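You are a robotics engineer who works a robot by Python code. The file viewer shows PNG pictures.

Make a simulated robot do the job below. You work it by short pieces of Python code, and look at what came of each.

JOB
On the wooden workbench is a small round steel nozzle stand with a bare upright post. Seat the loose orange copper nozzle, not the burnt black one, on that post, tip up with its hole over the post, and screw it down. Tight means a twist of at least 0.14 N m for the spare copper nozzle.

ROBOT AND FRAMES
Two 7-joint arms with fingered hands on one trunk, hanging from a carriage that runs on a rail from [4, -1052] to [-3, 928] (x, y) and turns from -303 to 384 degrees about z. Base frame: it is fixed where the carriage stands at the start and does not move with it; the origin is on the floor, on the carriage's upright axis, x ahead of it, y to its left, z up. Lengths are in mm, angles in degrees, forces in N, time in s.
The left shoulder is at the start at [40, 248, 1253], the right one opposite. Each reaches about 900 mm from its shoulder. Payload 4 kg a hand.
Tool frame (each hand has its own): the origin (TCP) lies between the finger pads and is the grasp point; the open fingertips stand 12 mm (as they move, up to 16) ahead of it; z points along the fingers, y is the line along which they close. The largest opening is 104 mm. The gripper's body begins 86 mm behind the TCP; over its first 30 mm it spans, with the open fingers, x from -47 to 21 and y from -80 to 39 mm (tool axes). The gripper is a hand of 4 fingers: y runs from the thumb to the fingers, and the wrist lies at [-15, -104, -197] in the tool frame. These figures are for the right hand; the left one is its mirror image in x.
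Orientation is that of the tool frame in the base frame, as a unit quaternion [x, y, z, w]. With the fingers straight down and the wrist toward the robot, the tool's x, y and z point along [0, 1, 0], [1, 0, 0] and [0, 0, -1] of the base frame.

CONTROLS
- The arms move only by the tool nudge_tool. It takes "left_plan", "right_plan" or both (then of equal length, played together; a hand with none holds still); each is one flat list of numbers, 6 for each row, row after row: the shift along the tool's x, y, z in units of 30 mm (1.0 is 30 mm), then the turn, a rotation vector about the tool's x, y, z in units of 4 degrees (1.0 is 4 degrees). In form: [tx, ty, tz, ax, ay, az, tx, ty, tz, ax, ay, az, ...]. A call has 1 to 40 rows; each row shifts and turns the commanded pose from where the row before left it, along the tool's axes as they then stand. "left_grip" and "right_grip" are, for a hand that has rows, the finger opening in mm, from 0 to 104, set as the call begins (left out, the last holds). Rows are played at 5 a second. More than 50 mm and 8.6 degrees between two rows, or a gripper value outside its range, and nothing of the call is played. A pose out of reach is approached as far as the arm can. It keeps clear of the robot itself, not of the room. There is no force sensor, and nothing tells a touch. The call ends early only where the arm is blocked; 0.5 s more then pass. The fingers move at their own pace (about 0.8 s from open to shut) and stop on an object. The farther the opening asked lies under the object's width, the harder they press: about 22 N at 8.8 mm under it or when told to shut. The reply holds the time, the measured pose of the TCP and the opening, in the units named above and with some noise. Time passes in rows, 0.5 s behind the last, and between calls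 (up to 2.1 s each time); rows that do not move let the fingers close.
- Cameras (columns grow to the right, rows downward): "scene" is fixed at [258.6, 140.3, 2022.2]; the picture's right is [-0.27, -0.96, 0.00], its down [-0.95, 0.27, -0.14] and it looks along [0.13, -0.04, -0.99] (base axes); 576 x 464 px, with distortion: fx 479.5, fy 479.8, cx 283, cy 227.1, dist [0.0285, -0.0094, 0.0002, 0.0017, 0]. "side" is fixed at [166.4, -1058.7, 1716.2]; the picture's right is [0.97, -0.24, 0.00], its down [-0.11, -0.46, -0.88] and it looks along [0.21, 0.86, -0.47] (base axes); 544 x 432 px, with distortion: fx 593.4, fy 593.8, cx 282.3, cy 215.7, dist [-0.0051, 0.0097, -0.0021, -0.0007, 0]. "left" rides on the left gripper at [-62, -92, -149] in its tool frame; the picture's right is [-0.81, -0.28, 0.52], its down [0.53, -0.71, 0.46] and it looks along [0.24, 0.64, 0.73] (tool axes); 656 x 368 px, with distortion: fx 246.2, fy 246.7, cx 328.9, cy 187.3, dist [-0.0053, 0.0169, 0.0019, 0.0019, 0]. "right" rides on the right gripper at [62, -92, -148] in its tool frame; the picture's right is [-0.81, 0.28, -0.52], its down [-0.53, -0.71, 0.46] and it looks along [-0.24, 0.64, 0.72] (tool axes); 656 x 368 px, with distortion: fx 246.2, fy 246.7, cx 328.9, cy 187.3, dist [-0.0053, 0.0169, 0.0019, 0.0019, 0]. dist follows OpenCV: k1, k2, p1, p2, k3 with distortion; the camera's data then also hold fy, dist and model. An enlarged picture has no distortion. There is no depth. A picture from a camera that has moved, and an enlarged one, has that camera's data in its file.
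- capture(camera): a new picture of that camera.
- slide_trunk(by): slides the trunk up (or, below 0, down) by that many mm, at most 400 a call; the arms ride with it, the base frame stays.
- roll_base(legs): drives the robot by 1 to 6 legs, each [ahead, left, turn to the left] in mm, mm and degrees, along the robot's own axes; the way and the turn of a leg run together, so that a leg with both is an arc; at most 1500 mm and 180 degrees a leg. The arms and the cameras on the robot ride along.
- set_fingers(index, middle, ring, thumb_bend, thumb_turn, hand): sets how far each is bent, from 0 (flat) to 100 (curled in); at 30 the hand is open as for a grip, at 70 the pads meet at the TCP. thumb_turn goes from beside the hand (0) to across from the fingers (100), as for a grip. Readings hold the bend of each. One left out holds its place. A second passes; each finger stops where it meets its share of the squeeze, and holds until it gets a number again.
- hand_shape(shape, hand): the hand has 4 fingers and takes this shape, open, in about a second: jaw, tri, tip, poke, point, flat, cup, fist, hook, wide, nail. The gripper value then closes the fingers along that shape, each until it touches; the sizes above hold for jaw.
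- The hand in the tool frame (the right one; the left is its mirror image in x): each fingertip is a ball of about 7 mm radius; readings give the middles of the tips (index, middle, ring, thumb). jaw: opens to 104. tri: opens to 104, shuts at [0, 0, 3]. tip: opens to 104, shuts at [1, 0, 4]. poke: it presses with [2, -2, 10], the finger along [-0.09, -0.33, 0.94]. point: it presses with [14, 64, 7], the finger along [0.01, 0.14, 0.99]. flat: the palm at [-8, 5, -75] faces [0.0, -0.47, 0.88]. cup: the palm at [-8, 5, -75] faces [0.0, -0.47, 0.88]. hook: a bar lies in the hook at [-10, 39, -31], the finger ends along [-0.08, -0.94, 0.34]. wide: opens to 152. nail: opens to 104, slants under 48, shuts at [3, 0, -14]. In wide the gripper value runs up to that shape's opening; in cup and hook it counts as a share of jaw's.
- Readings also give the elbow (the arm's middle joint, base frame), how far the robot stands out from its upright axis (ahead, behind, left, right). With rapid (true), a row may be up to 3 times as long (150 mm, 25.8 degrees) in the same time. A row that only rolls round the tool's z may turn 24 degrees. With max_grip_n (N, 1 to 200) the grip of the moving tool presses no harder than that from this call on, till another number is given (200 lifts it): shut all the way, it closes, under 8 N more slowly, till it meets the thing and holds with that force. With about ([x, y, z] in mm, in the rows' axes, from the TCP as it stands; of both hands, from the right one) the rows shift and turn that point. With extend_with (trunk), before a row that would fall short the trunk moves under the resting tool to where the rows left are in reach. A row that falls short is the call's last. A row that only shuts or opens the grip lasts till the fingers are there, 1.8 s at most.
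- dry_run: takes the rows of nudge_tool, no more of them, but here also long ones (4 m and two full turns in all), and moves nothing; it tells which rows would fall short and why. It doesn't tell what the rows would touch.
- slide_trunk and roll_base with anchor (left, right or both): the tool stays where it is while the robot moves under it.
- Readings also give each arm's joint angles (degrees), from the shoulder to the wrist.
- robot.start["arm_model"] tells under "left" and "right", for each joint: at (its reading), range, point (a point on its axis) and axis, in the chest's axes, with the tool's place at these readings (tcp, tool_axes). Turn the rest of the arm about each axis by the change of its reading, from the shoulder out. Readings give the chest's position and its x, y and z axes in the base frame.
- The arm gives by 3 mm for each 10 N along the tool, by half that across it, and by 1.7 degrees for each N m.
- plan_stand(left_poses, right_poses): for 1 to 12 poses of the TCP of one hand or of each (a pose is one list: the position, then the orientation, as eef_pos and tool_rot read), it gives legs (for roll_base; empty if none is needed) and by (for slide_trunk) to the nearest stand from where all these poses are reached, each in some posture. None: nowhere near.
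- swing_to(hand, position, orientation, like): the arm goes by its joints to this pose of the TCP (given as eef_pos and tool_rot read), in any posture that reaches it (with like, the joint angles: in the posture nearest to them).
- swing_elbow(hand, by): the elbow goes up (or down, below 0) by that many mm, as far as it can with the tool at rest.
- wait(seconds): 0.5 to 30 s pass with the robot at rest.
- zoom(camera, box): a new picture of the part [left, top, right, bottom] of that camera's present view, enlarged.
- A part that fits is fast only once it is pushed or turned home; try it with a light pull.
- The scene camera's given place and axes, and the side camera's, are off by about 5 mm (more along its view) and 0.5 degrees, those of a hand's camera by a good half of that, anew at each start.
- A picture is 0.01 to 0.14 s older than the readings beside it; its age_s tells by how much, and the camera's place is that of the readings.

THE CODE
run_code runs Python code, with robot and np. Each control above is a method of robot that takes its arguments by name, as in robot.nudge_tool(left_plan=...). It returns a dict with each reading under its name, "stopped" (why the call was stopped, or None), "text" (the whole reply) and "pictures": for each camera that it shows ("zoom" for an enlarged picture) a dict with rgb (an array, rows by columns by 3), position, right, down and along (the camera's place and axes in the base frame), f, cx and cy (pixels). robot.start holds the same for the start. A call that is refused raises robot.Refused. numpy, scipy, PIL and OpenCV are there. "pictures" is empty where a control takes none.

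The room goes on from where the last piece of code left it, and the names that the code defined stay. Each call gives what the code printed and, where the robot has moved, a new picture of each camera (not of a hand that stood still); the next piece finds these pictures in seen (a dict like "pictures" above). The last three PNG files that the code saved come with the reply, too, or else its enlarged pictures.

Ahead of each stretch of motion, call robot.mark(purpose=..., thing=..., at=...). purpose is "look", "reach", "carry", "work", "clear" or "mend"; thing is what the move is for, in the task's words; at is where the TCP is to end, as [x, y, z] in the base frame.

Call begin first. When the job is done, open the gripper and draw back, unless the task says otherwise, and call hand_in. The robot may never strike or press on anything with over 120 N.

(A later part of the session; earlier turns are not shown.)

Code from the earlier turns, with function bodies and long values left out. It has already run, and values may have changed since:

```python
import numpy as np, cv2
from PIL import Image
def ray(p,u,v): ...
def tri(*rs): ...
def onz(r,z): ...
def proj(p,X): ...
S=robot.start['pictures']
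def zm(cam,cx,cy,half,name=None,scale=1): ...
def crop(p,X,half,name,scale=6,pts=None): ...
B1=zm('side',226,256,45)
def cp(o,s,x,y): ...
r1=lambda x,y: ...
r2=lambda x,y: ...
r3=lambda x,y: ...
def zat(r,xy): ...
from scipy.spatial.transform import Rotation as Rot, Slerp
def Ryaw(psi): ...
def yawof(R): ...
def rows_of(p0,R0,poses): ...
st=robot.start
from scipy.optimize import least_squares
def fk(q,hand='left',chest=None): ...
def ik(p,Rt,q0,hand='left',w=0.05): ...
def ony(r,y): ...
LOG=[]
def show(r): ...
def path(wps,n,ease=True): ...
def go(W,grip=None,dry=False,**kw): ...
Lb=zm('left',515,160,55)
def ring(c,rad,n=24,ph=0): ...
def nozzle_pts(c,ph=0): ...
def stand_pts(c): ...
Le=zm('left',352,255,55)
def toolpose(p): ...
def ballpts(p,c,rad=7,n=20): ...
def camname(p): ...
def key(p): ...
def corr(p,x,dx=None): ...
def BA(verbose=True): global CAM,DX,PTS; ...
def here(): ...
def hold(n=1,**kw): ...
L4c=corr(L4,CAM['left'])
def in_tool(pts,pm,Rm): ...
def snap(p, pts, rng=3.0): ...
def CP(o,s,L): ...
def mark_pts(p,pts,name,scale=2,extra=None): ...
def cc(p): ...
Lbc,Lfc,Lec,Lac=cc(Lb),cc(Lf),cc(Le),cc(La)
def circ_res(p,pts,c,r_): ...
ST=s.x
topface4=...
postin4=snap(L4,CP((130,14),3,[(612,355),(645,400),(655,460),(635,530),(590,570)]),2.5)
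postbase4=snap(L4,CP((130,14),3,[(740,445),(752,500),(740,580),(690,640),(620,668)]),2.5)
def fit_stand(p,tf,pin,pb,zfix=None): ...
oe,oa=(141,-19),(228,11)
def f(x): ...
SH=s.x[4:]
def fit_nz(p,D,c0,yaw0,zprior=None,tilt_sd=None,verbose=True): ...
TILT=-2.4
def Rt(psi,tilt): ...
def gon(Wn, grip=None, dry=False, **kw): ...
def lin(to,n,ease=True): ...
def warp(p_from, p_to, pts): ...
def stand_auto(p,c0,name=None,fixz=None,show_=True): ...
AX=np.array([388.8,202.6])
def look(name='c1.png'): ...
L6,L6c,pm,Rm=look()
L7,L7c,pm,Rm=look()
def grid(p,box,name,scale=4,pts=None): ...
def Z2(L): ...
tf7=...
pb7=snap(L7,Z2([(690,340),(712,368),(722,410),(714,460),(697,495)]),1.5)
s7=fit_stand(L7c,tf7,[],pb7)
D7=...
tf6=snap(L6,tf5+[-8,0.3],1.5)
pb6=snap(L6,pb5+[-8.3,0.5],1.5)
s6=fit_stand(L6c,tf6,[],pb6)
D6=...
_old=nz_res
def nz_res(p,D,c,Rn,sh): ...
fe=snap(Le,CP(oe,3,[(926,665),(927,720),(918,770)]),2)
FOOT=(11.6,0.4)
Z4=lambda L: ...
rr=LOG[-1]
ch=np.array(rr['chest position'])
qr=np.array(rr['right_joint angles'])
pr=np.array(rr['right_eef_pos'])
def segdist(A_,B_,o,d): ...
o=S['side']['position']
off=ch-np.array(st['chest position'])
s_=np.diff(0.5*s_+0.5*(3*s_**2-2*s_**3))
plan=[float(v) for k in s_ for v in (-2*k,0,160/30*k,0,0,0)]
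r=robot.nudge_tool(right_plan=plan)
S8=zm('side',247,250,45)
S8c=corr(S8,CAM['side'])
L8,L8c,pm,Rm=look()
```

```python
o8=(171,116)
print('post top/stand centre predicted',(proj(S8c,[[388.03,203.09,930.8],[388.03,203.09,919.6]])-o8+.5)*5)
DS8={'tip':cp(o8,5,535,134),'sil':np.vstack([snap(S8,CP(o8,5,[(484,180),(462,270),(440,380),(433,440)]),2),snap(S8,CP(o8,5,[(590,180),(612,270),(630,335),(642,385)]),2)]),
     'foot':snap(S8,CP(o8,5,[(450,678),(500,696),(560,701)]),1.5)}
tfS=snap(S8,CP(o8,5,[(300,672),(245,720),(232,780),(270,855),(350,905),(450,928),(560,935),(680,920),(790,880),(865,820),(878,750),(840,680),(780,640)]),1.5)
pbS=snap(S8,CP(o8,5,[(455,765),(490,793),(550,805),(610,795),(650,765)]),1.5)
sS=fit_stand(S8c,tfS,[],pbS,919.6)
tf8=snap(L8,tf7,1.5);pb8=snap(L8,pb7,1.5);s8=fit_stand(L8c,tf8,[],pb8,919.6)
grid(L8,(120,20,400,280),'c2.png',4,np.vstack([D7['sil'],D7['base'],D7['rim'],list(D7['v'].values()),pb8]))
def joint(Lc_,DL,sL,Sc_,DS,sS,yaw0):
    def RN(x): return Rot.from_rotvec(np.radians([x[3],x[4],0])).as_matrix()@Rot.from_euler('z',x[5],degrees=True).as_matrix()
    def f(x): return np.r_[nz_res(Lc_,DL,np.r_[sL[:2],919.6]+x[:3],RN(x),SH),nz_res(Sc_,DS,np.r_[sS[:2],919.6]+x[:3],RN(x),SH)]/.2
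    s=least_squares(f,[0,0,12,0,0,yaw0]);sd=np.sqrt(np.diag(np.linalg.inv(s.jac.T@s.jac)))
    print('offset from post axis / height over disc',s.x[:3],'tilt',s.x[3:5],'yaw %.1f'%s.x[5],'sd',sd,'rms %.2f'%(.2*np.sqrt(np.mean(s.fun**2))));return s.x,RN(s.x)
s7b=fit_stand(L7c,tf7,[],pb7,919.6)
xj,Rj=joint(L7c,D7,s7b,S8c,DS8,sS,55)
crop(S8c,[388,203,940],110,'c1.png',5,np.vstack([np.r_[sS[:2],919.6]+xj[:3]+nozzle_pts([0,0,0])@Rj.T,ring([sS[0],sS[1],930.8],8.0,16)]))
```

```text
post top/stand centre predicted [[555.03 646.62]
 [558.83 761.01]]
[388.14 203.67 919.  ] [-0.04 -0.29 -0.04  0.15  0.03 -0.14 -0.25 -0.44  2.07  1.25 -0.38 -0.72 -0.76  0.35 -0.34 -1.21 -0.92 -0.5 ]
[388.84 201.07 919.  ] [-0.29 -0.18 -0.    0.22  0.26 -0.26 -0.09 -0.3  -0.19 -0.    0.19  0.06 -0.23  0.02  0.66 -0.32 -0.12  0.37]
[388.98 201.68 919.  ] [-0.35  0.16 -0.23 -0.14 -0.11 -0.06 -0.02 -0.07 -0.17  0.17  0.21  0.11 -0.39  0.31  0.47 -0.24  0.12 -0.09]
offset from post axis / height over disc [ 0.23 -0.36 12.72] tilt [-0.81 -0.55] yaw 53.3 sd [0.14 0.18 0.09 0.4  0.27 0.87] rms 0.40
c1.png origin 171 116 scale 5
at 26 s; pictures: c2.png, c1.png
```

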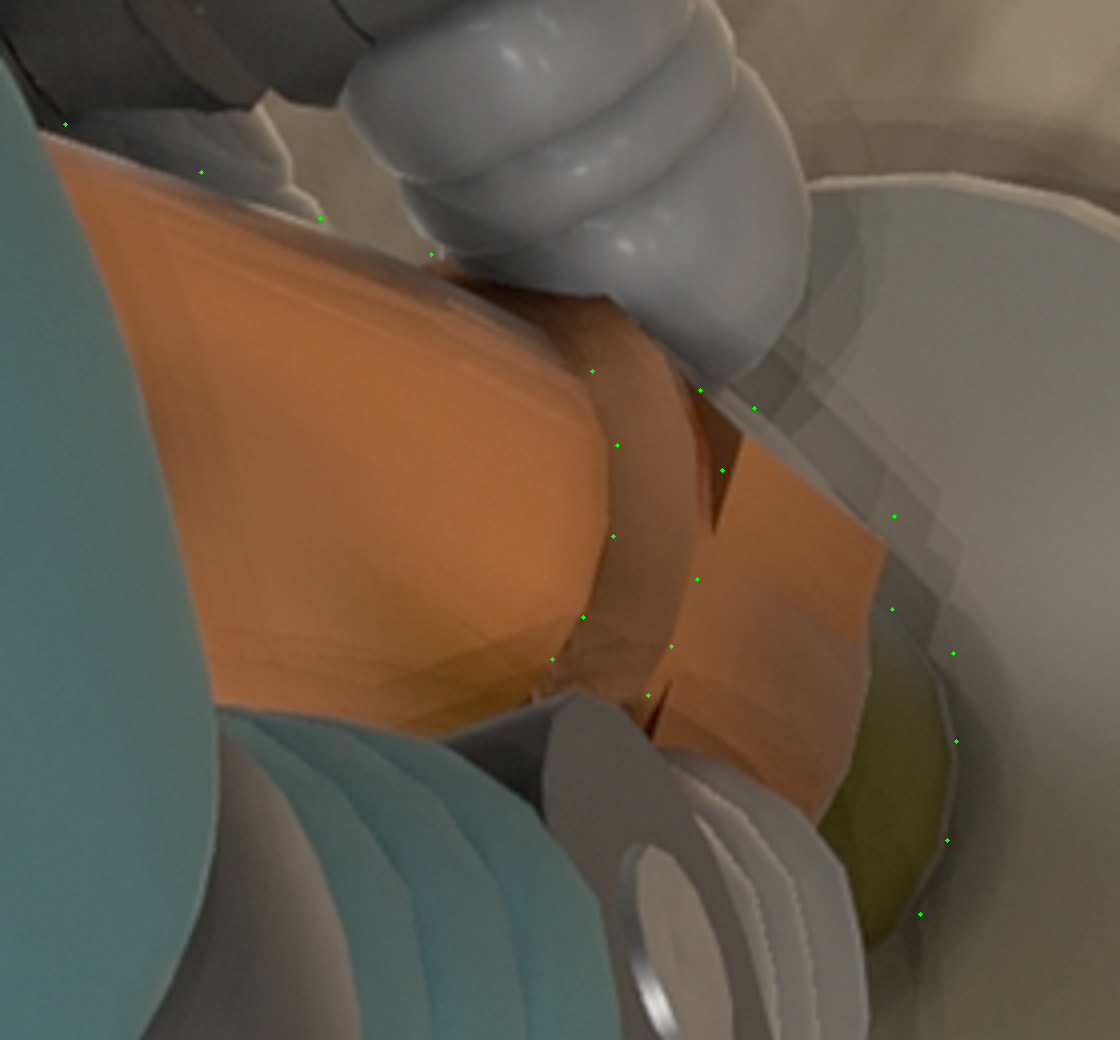

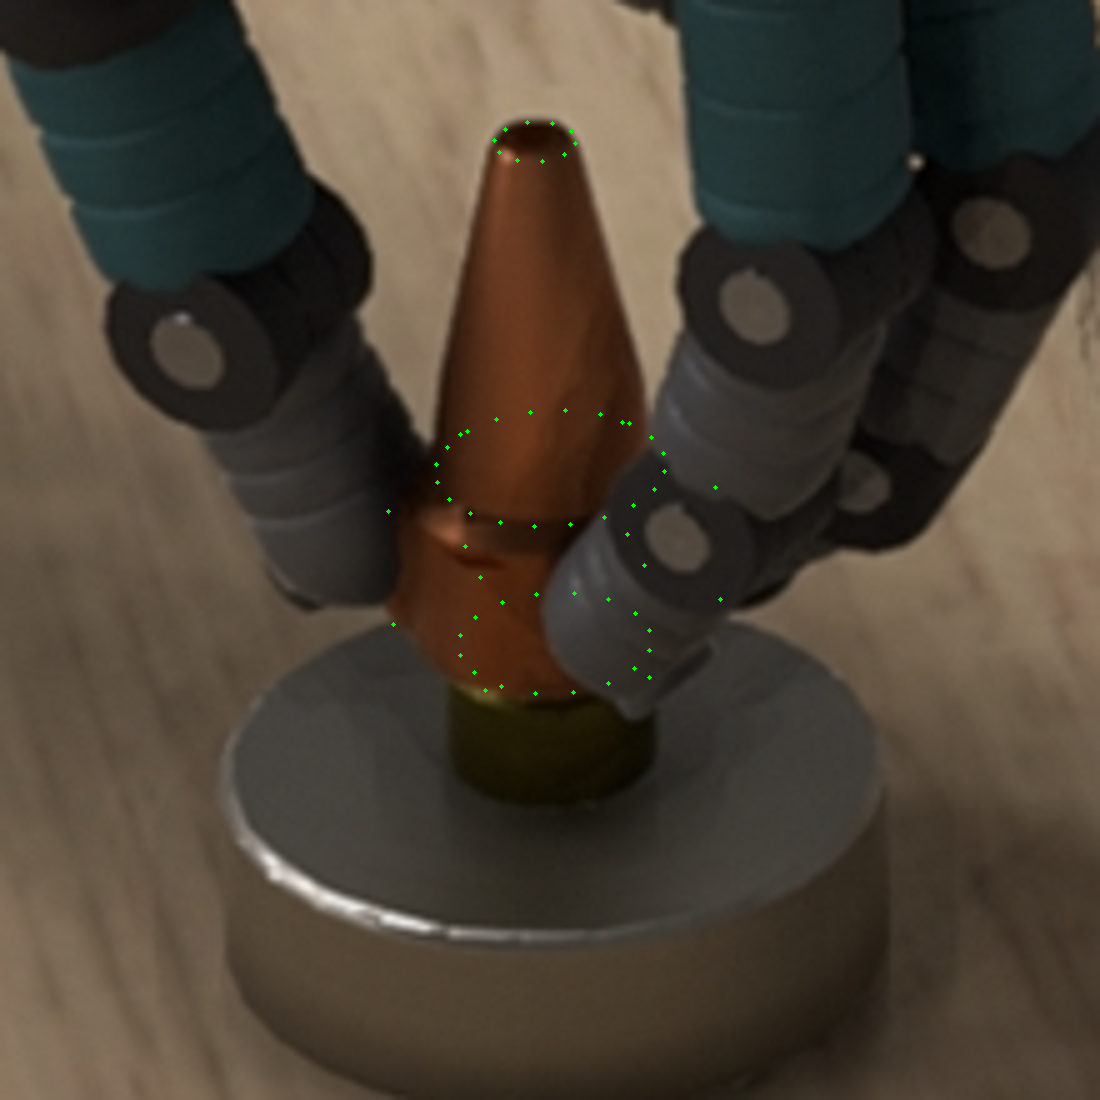

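```python
robot.mark(purpose='work',thing='orange copper nozzle',at=[389,203,941.5])
r=gon(lin([*AX,929.2,-165,TILT],20))
S9=zm('side',247,250,45);S9c=corr(S9,CAM['side'])
L9,L9c,pm,Rm=look()
crop(S9c,[388,203,940],110,'c1.png',5,np.vstack([np.r_[sS[:2],919.6]+xj[:3]+nozzle_pts([0,0,0])@Rj.T]))
grid(L9,(120,20,400,280),'c2.png',4,np.vstack([D7['sil'],D7['base'],D7['rim'],list(D7['v'].values()),pb8]))
```

```text
t 30.5 stopped None | pos [390.4, 204.3, 942.6] cmd [389.8 202.5 941.6] | yaw -165.2 cmd -165.0 zaxis [-0.041, -0.011, -0.999]
  width 13.1 bend [68.0, 64.0, 100.0, 63.0, 100.0] tips [[-8.1, 10.8, 2.9], [7.2, 13.7, 4.2], [24.8, -4.0, -66.5], [1.1, -15.0, 3.2]]
  joints [41.6, 38.8, -62.6, 87.6, 87.7, -103.8, -121.2] elbow [228.6, 431.3, 1200.1] chest [-0.2, 1.0, 1393.5]
pic tool [391.58 203.76 942.96] yaw -164.9
c1.png origin 171 116 scale 5
at 30 s; pictures: scene, left, side, c1.png, c2.png
```

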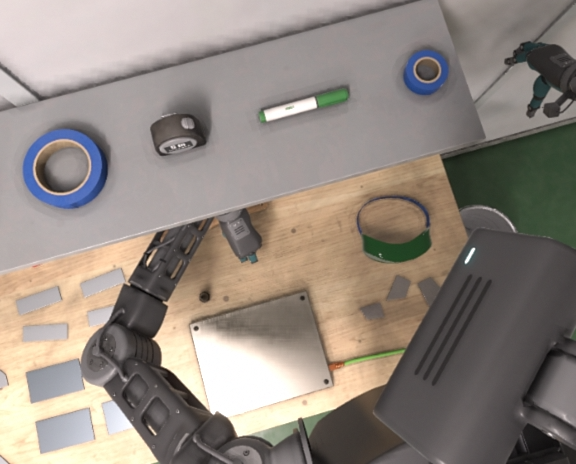

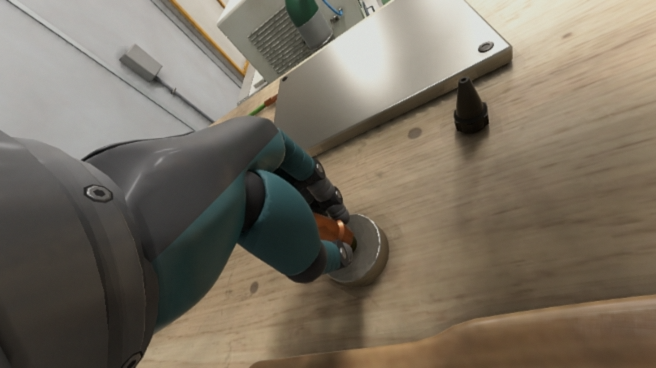

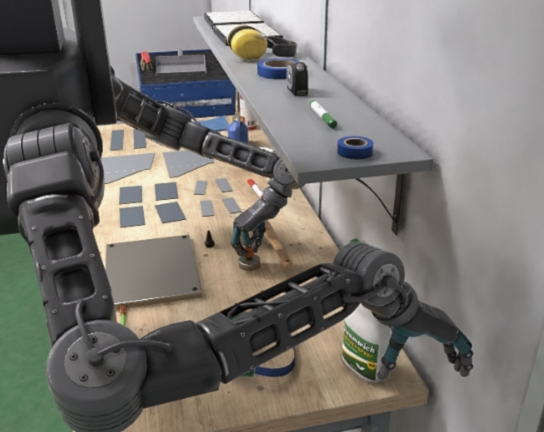

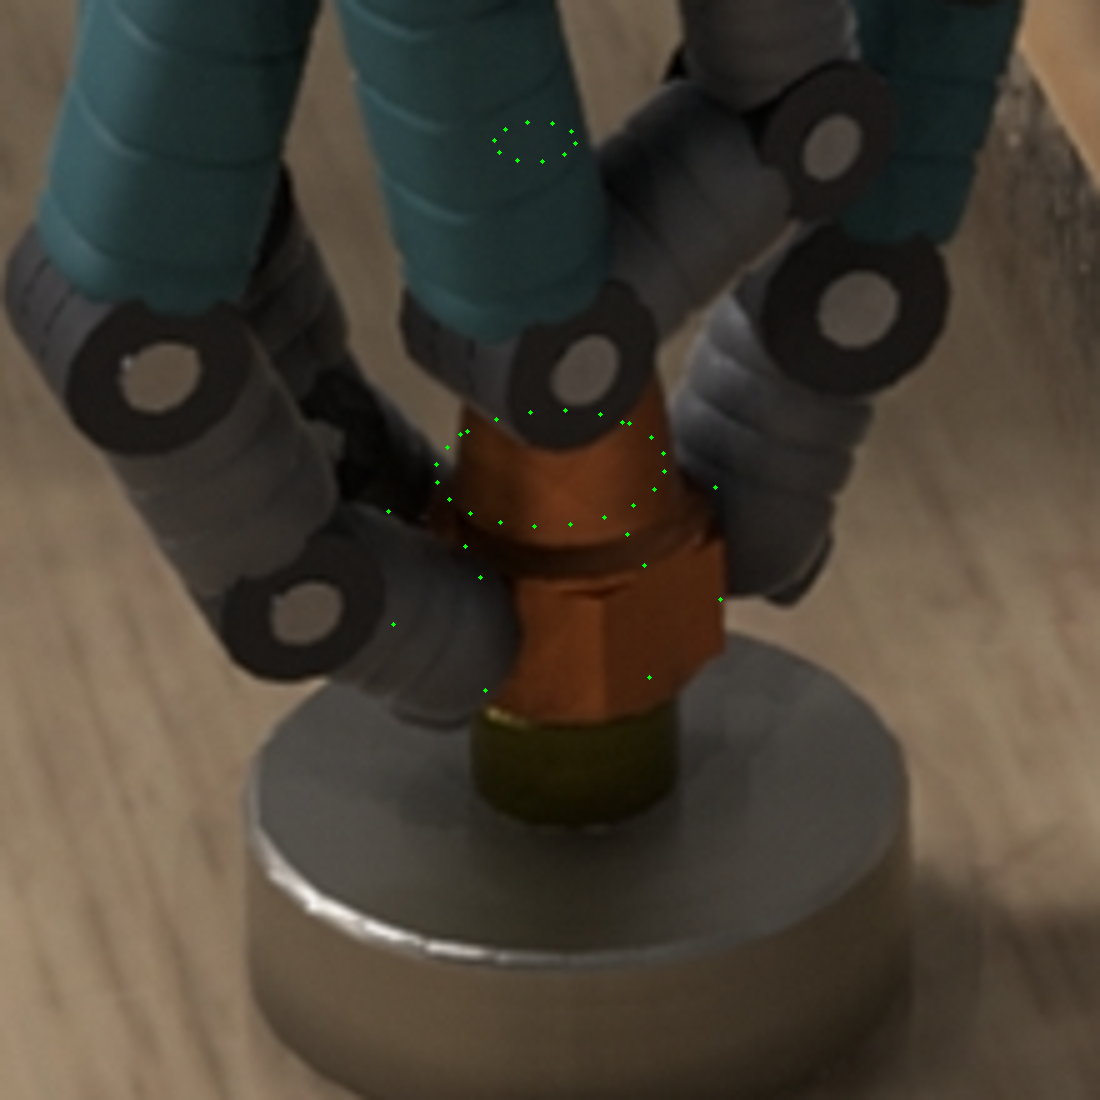

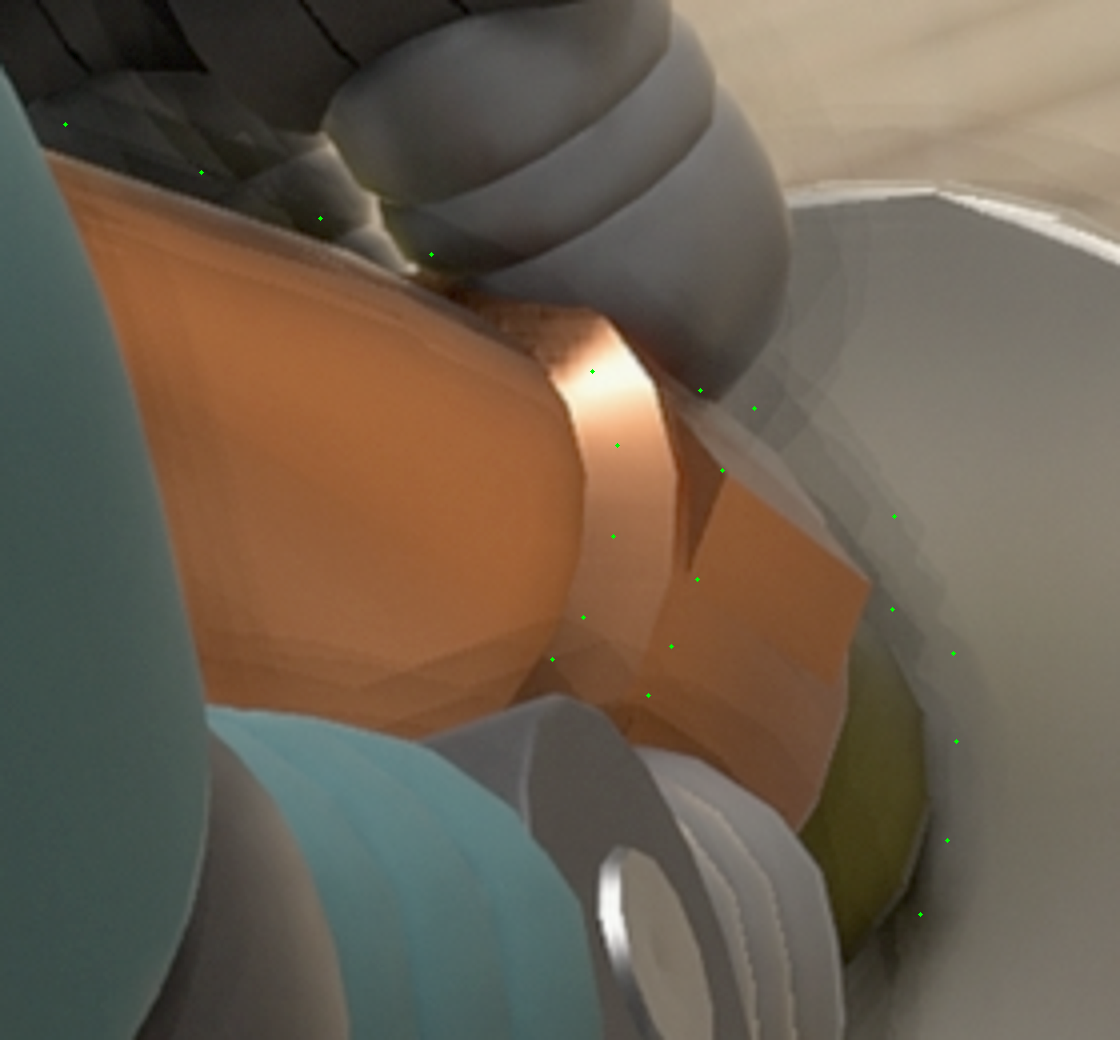

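```python
def rect(p,ref,size):
    k=ref['f']/p['f'];M=np.array([[k,0,ref['cx']-k*p['cx']],[0,k,ref['cy']-k*p['cy']]]);return cv2.warpAffine(p['rgb'],M,size,flags=cv2.INTER_CUBIC)
ims=[rect(p,S8,(544,435)) for p in (B1,S8,S9)]
for p in (B1,S8,S9): print(p['f'],p['cx'],p['cy'])
row=np.hstack([im[60:370,0:380] for im in ims]);Image.fromarray(row).resize((row.shape[1]*3//2,row.shape[0]*3//2),Image.BICUBIC).save('c1.png')
row=np.vstack([(255*(im[225:350,200:370]/255.)**.7).astype(np.uint8) for im in ims]);Image.fromarray(row).resize((row.shape[1]*4,row.shape[0]*4),Image.BICUBIC).save('c2.png')
g=[cv2.cvtColor(im,cv2.COLOR_RGB2GRAY).astype(np.float32) for im in ims]
for nm,(x0,y0,x1,y1) in (('black',(8,95,85,210)),('stand',(210,275,355,345))):
    for k in (1,2):
        m=cv2.matchTemplate(g[k][y0-8:y1+8,x0-8:x1+8],g[0][y0:y1,x0:x1],cv2.TM_CCOEFF_NORMED);print(nm,k,np.array(cv2.minMaxLoc(m)[3])-8,cv2.minMaxLoc(m)[1])
Image.fromarray((255*(L9['rgb']/255.)**.7).astype(np.uint8)).resize((1312,746),Image.BICUBIC).save('c3.png')
```

```text
3588.3 612.5 -26.3
3588.3 485.4 10.1
3588.3 485.4 10.1
black 1 [0 0] 0.9663059115409851
black 2 [0 0] 0.991413414478302
stand 1 [-1 -1] 0.9280131459236145
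stand 2 [4 4] 0.9131343960762024
at 30 s; pictures: c1.png, c2.png, c3.png
```

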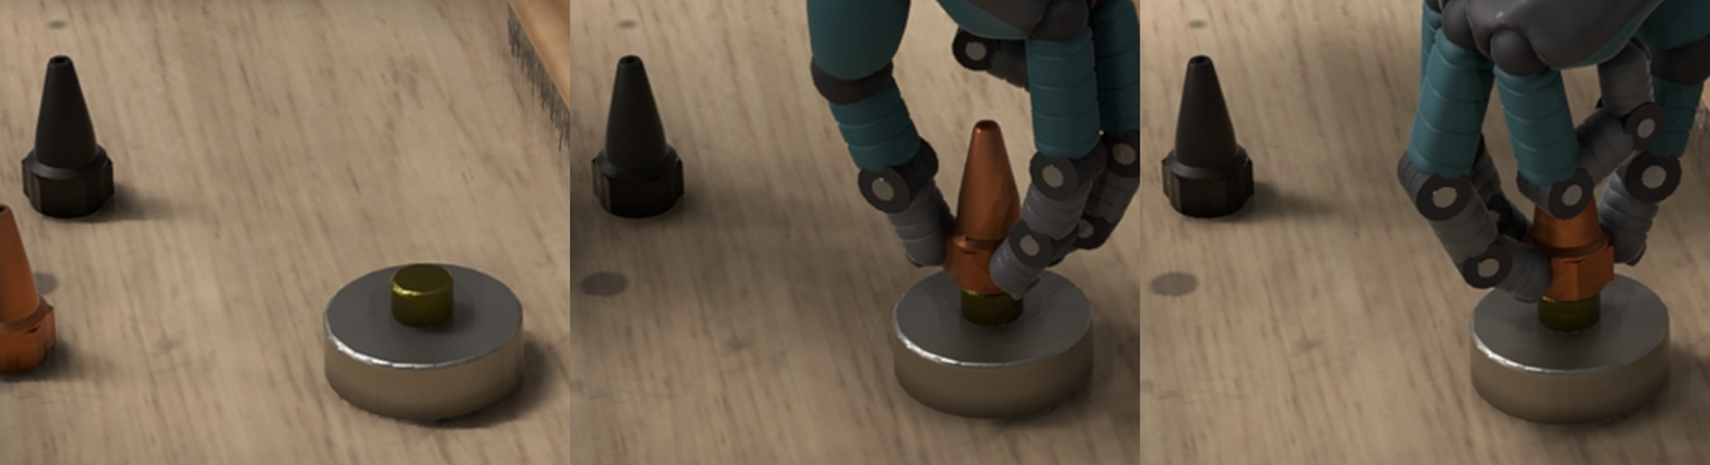

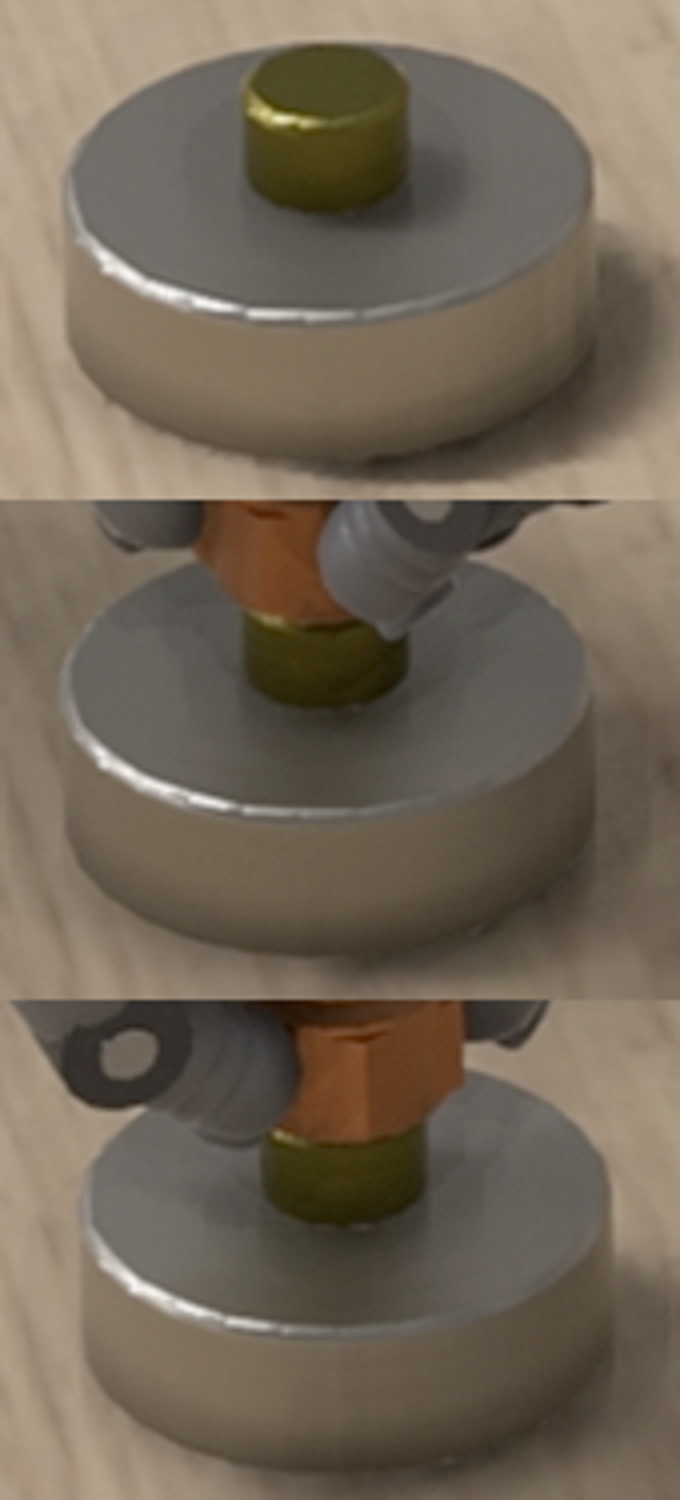

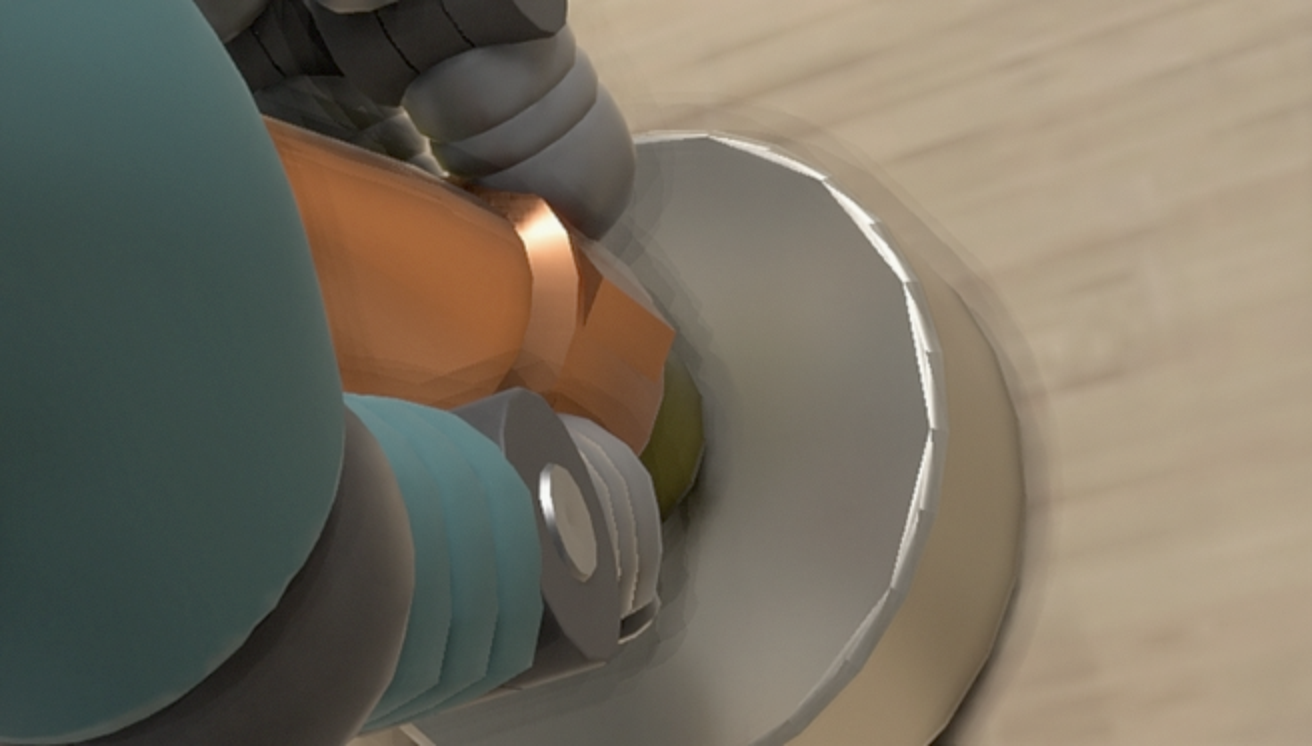

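```python
def angs(pc,pts,c):
    X=np.array([onz(ray(pc,*q),919.6)-np.r_[c[:2],919.6] for q in pts]);an=np.degrees(np.arctan2(X[:,1],X[:,0]))%360
    return np.round(an,1),np.round(an%22.5,1),np.round(np.linalg.norm(X,axis=1),1)
print('start',angs(Lbc,CP((145,-94),3,[(222,730),(402,772),(502,772),(606,752),(790,676)]),ST))
s4=fit_stand(L4c,topface4,postin4,postbase4,919.6)
print('L4',angs(L4c,CP((130,14),3,[(805,945),(706,988),(608,1003),(512,990),(430,955)]),s4))
print('L7',angs(L7c,Z2([(922,568),(880,642),(820,702)]),s7b))
tf9=Z2([(707,137),(822,181),(905,281),(929,428),(892,588),(780,735)]);pb9=snap(L9,Z2([(680,360),(700,400),(703,450),(690,490),(668,515)]),1.5)
s9=fit_stand(L9c,tf9,[],pb9,919.6)
print('L9',angs(L9c,tf9,s9))
grid(L8,(330,40,540,373),'c1.png',3);grid(L7,(330,40,540,373),'c2.png',3)
tfS9=snap(S9,tfS+[4.8,4.4],1.5);tfS9=np.delete(tfS9,[0,8,9,12],0);pbS9=CP(o8,5,[(478,785),(515,815),(575,826),(635,815),(675,785)])
sS9=fit_stand(S9c,tfS9,[],pbS9,919.6)
D9={'v':{(180,1):Z4([(726,474)])[0],(180,0):Z4([(870,582)])[0]},'e':{(180,1,120,1):Z4([(692,566)]),(180,0,120,0):Z4([(838,680)])},
    'sil':snap(L9,Z4([(70,158),(200,200),(320,240),(400,272)]),2),'base':snap(L9,Z4([(566,400),(584,475),(580,560),(556,635),(525,685)]),1.5),'rim':snap(L9,Z4([(655,380),(676,470),(672,560),(655,630)]),1.5),'foot':snap(L9,Z4([(849,670),(840,730),(822,790)]),1.5)}
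DS9={'v':{(0,1):cp(o8,5,604,598),(60,1):cp(o8,5,724,537),(60,0):cp(o8,5,725,652)},'foot':CP(o8,5,[(520,718),(560,724),(650,712)]),'sil':snap(S9,CP(o8,5,[(660,385),(668,420),(674,455)]),1.5)}
xj9,Rj9=joint(L9c,D9,s9,S9c,DS9,sS9,-90)
crop(S9c,[388,203,940],110,'c3.png',5,np.vstack([np.r_[sS9[:2],919.6]+xj9[:3]+nozzle_pts([0,0,0])@Rj9.T]))
```

```text
start (array([ 87.1, 112.9, 125.5, 138.5, 163.9]), array([19.6,  0.4, 13. ,  3.5,  6.4]), array([27.4, 27.4, 27.6, 27.3, 27.5]))
[391.28 202.62 919.  ] [ 0.1   0.22  0.51 -0.1  -0.11  0.   -0.08 -0.11 -0.51  0.06 -0.41  0.54  0.4   0.26 -0.05  0.66 -0.24 -0.11  0.6  -0.   -0.18  0.24 -0.3   0.07
  0.09]
L4 (array([241.8, 228.6, 216. , 203.1, 190.8]), array([16.8,  3.6, 13.5,  0.6, 10.8]), array([27.1, 27.1, 27.1, 27. , 26.8]))
L7 (array([189.7, 177.2, 164.6]), array([ 9.7, 19.7,  7.1]), array([27.9, 27.9, 27.5]))
[392.71 202.24 919.  ] [-0.2  -0.06  0.15 -0.15  0.09  0.43  0.34 -0.09  0.08 -0.24 -0.33]
L9 (array([154.7, 129.1, 103.9,  78.3,  52.7,  24.8]), array([19.7, 16.6, 13.9, 10.8,  7.7,  2.3]), array([26.8, 26.9, 27.1, 26.8, 27.1, 27.4]))
[389.32 200.54 919.  ] [-0.09 -0.29  0.25  0.37  0.19  0.55  0.4   0.45 -0.59 -0.2  -0.69 -0.68 -0.59 -0.28]
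offset from post axis / height over disc [-0.1  -0.27 12.37] tilt [ 0.36 -1.21] yaw -87.9 sd [0.12 0.16 0.07 0.49 0.37 0.5 ] rms 0.23
c3.png origin 171 116 scale 5
at 30 s; pictures: c1.png, c2.png, c3.png
```

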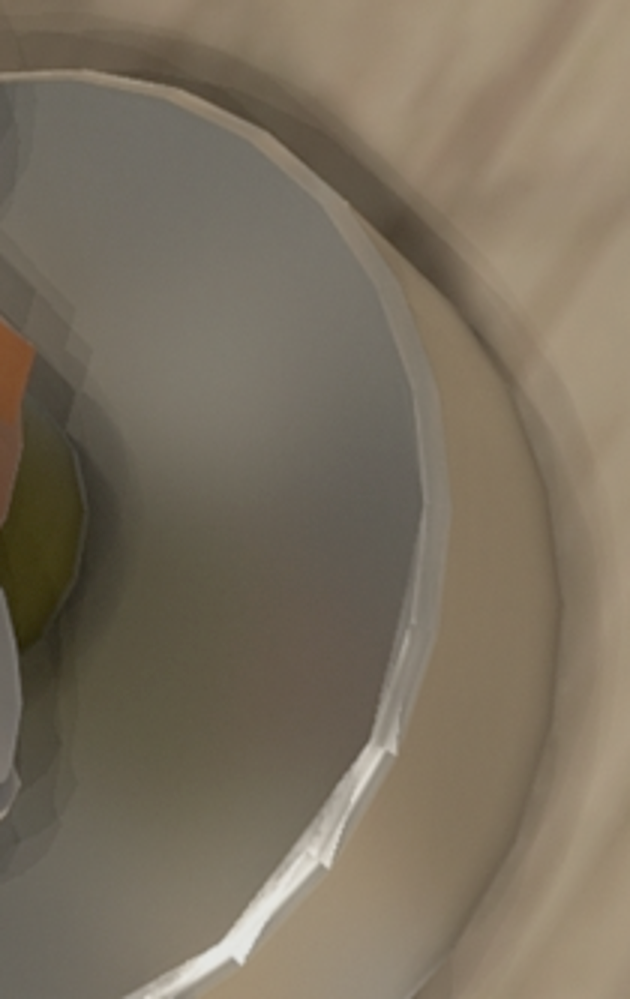

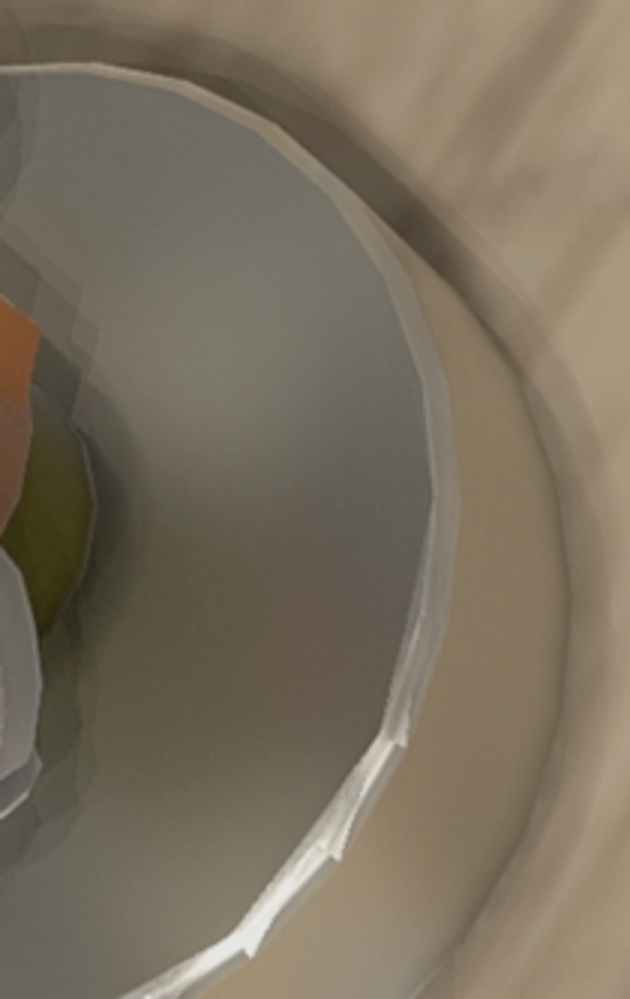

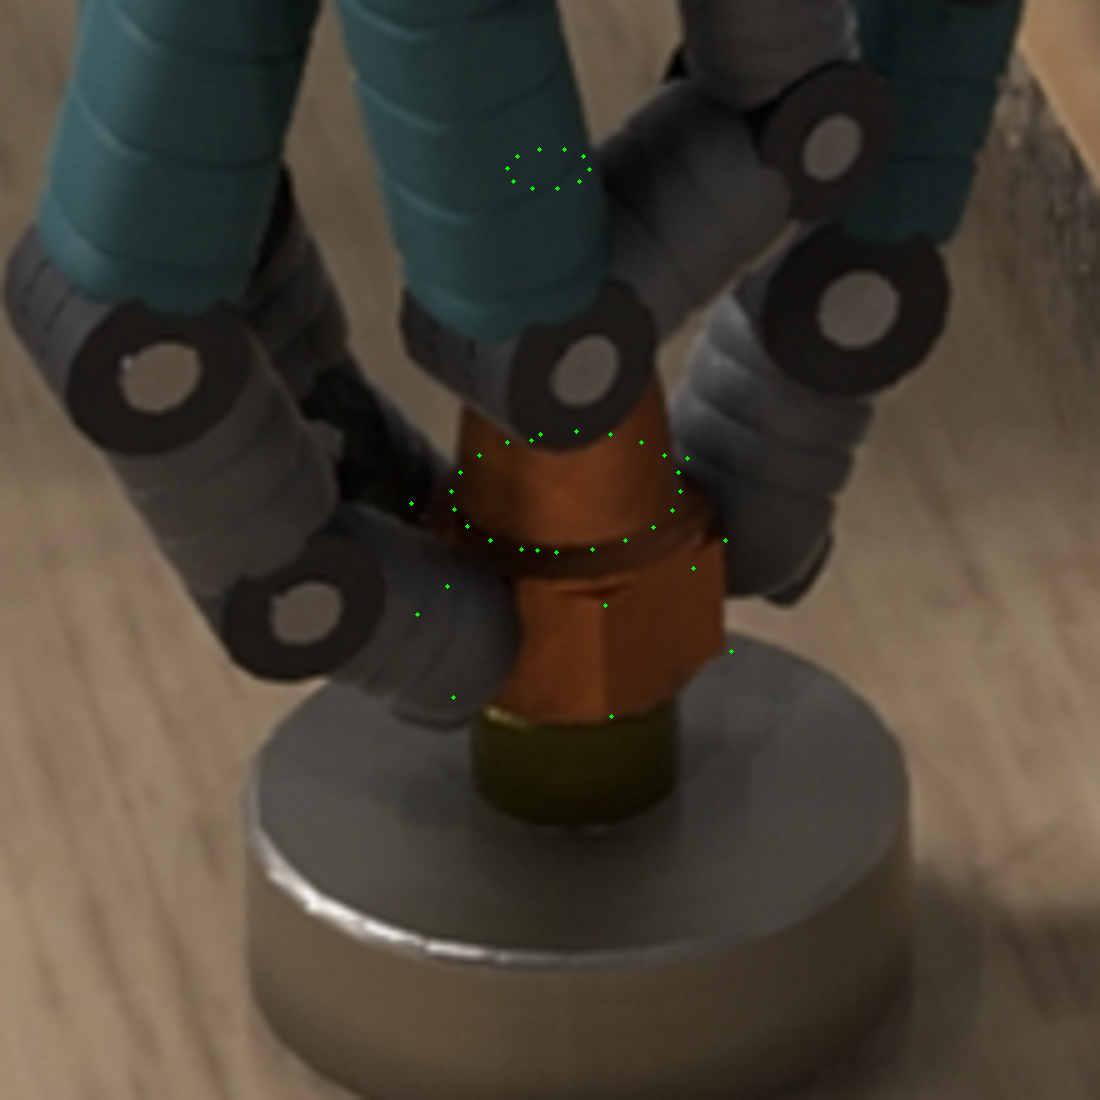

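```python
robot.mark(purpose='work',thing='orange copper nozzle',at=[389.2,198.4,944.5])
W=[[*AX,931.0,-165,TILT],[*AX,932.1,-165,TILT]]
n=31;v=np.minimum(np.minimum(np.arange(1,n+1),np.arange(n,0,-1))/4.0,1.0);s_=np.cumsum(v)/v.sum()
AX2=np.array([389.9,199.0])
for k in s_: W.append([*(AX+(AX2-AX)*min(1,2*k)),932.1,-165+227*k,TILT])
W=np.array(W);print(np.abs(np.diff(W[:,3])).max())
r=gon(W,grip=38)
S10=zm('side',247,250,45);S10c=corr(S10,CAM['side'])
L10,L10c,pm,Rm=look()
crop(S10c,[388,203,940],110,'c1.png',5)
Image.fromarray((255*(L10['rgb']/255.)**.7).astype(np.uint8)).resize((1312,746),Image.BICUBIC).save('c2.png')
```

```text
8.10714285714289
t 37.4 stopped None | pos [390.2, 199.7, 946.6] cmd [389.2 198.4 944.5] | yaw 62.1 cmd 62.0 zaxis [0.021, 0.036, -0.999]
  width 39.6 bend [56.0, 55.0, 95.0, 54.0, 100.0] tips [[-8.0, 25.9, 3.5], [7.5, 26.0, 4.1], [25.3, -7.5, -56.3], [-0.4, -28.2, 2.9]]
  joints [-7.8, 7.9, -28.2, 116.8, -37.4, -103.6, 81.3] elbow [21.7, 279.3, 1067.8] chest [-0.3, 0.6, 1393.7]
pic tool [391.74 197.48 946.35] yaw 62.3
c1.png origin 171 116 scale 5
at 37 s; pictures: scene, left, side, c1.png, c2.png
```

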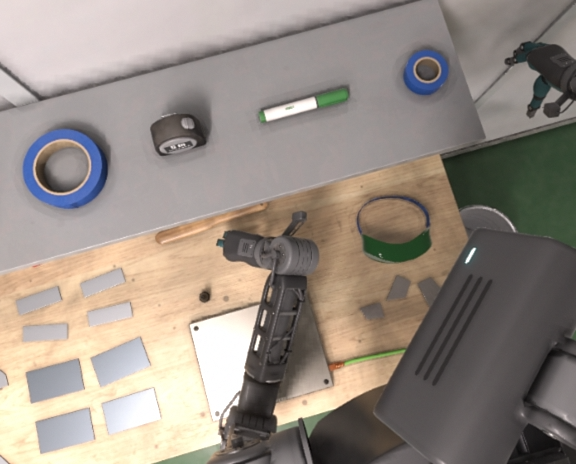

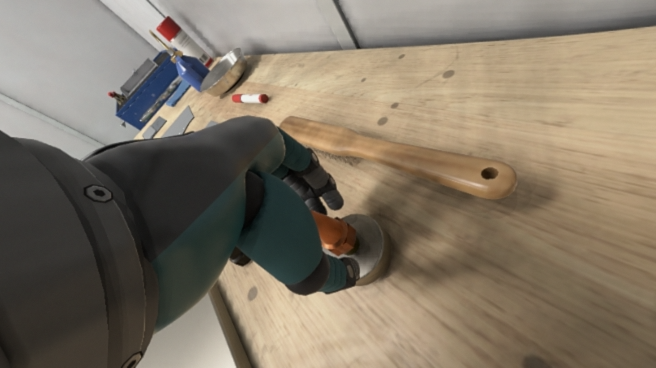

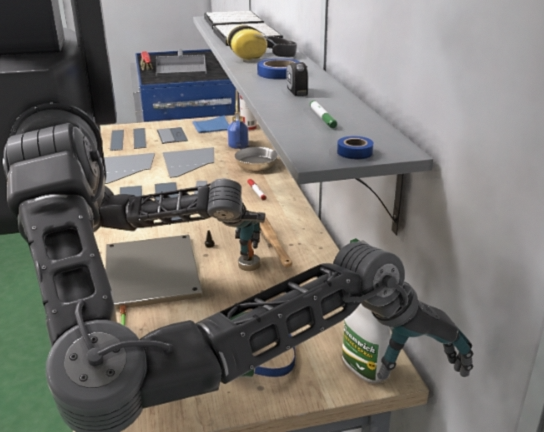

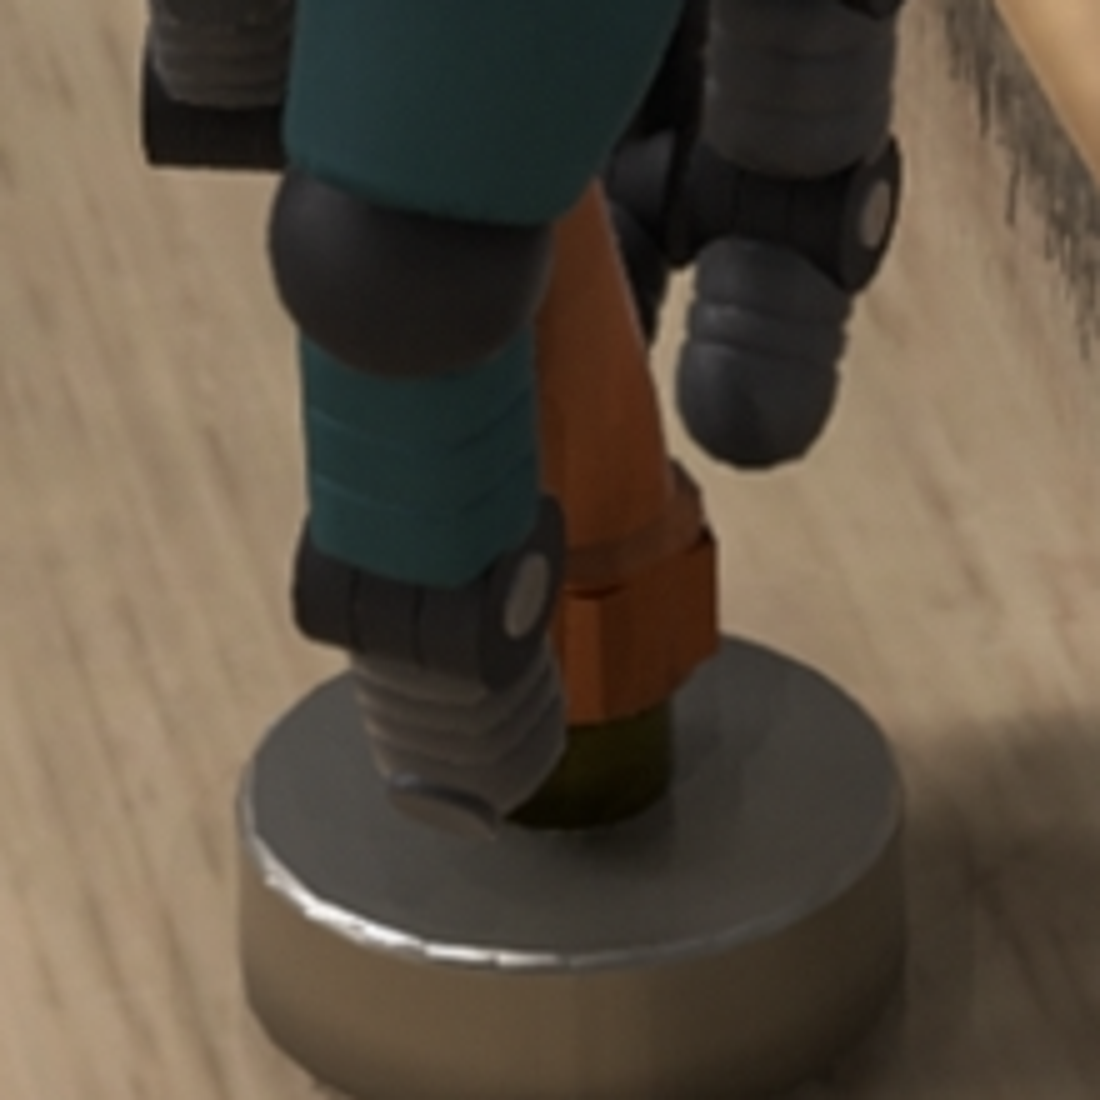

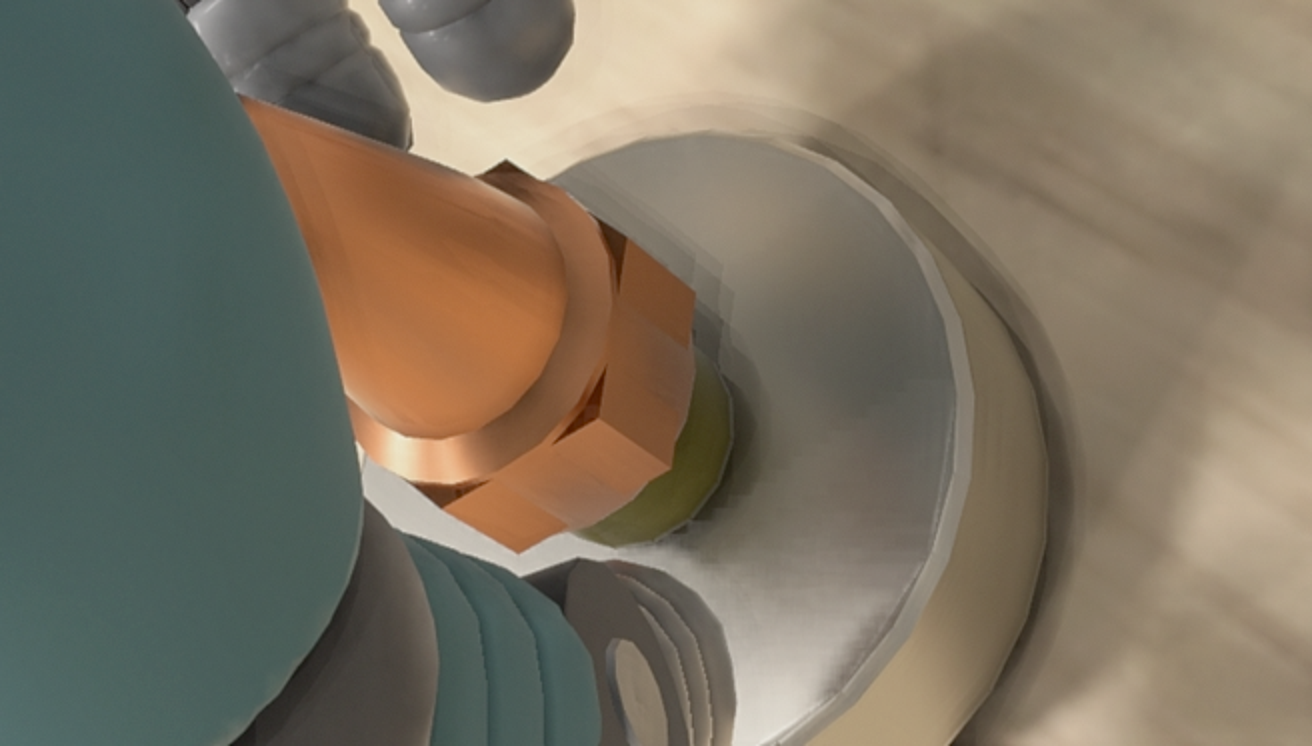

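```python
tf10=snap(L10,Z2([(620,148),(710,132),(800,152),(873,202),(925,275),(951,340),(956,420),(944,510),(918,580),(880,640),(838,692),(780,737)]),1.5)
pb10=snap(L10,Z2([(706,352),(726,385),(732,420),(724,470),(700,510),(660,539),(615,547),(585,538)]),1.5)
s10=fit_stand(L10c,tf10,[],pb10);s10=fit_stand(L10c,tf10,[],pb10,919.6)
V2=lambda x,y: cp((0,0),2,x,y)
D10={'v':{(120,1):V2(506,160),(60,1):V2(627,237),(60,0):V2(696,293),(0,1):V2(598,418),(0,0):V2(671,467),(300,1):V2(442,509),(300,0):V2(519,553)},
 'sil':np.vstack([snap(L10,Z2([(255,99),(330,124),(400,148),(465,173)]),2),snap(L10,Z2([(348,396),(365,411),(380,424)]),1.5)]),
 'base':snap(L10,Z2([(555,240),(567,285),(560,335),(535,385),(495,420),(445,437),(405,436)]),1.5),'rim':snap(L10,Z2([(600,230),(612,290),(603,360),(570,420),(500,470),(440,484),(390,470)]),1.5),
 'foot':snap(L10,Z2([(695,360),(691,395),(680,430)]),1.5)}
D10['foot']=np.vstack([D10['foot'],snap(L10,Z2([(630,500),(605,517),(580,528)]),1.5)])
x10,R10=fit_nz(L10c,D10,[391,198,932],-88)
# stand in the side view by sub-pixel matching with the start picture
def subpix(ga,gb,box,m=12):
    x0,y0,x1,y1=box;T=ga[y0:y1,x0:x1];M=cv2.matchTemplate(gb[y0-m:y1+m,x0-m:x1+m],T,cv2.TM_CCOEFF_NORMED);j,i=cv2.minMaxLoc(M)[3]
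    f=lambda a,b,c:(a-c)/(2*(a-2*b+c));return np.array([j-m+f(*M[i,j-1:j+2]),i-m+f(*M[i-1:i+2,j])])
def edge(p):
    g_=cv2.GaussianBlur(cv2.cvtColor(rect(p,S8,(544,435)),cv2.COLOR_RGB2GRAY).astype(np.float32),(0,0),.8);g_=np.log(g_+10)
    return np.hypot(cv2.Sobel(g_,cv2.CV_32F,1,0),cv2.Sobel(g_,cv2.CV_32F,0,1))**.7
def stand_side(p):
    d=subpix(edge(B1),edge(p),(208,275,356,312));u=proj(S8c,[388.03,203.09,919.6])[0];return onz(ray(S8c,*(u+d)),919.6)
for p in (S8,S9,S10): print('stand (side camera)',stand_side(p))
sS10=stand_side(S10)
DS10={'v':{(0,1):cp(o8,5,597,599),(60,1):cp(o8,5,717,538),(60,0):cp(o8,5,719,652)},'foot':CP(o8,5,[(575,725),(640,714)]),'sil':snap(S10,CP(o8,5,[(604,205),(625,280),(648,360),(662,420),(668,470)]),1.5)}
xj10,Rj10=joint(L10c,D10,s10,S10c,DS10,sS10,-88)
xj9,Rj9=joint(L9c,D9,s9,S9c,DS9,stand_side(S9),-90);xj8,_=joint(L7c,D7,s7b,S8c,DS8,stand_side(S8),55)
print('facets',angs(L10c,Z2([(873,202),(951,340),(838,692)]),s10)[0]%25.714)
im=L10['rgb'].astype(np.float32).mean(2);hp=cv2.GaussianBlur(im,(0,0),1)-cv2.GaussianBlur(im,(0,0),8)
Image.fromarray(np.clip(128+hp*20,0,255).astype(np.uint8)).resize((1312,746),Image.BICUBIC).save('c1.png')
im=Lb['rgb'].astype(np.float32).mean(2);hp=cv2.GaussianBlur(im,(0,0),1)-cv2.GaussianBlur(im,(0,0),8)
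Image.fromarray(np.clip(128+hp*20,0,255).astype(np.uint8)).resize((1312,746),Image.BICUBIC).save('c2.png')
```

```text
[391.45 197.8  920.2 ] [-0.3   0.22  0.34 -0.08 -0.12 -0.08 -0.02 -0.02  0.01  0.01  0.07 -0.32  0.17  0.13  0.03 -0.09 -0.07  0.33  0.12  0.19]
[391.48 198.14 919.  ] [-0.19  0.3   0.4  -0.05 -0.1  -0.07 -0.   -0.    0.04  0.04  0.11 -0.26  0.14  0.09 -0.03 -0.13 -0.09  0.34  0.16  0.26]
c [391.5  197.55 932.9 ] tilt xy [-1.29 -0.15] yaw -87.9 sd [0.08 0.32 0.48 0.38 0.23 0.33] rms 0.11 | tool: c [ 0.24 -0.64 13.44] axis [0.75 3.54]
stand (side camera) [387.91 204.01 919.6 ]
stand (side camera) [389.41 199.73 919.6 ]
stand (side camera) [388.77 199.86 919.6 ]
offset from post axis / height over disc [-0.15  0.2  12.12] tilt [-1.36  0.25] yaw -87.6 sd [0.08 0.15 0.15 0.43 0.22 0.39] rms 0.21
offset from post axis / height over disc [-0.16 -0.02 12.71] tilt [ 0.53 -1.02] yaw -88.8 sd [0.12 0.16 0.07 0.49 0.37 0.49] rms 0.23
offset from post axis / height over disc [ 0.39 -0.41 12.49] tilt [-0.91 -0.35] yaw 53.1 sd [0.14 0.18 0.09 0.4  0.27 0.87] rms 0.37
facets [15.02 10.93  1.66]
at 37 s; pictures: c1.png, c2.png
```

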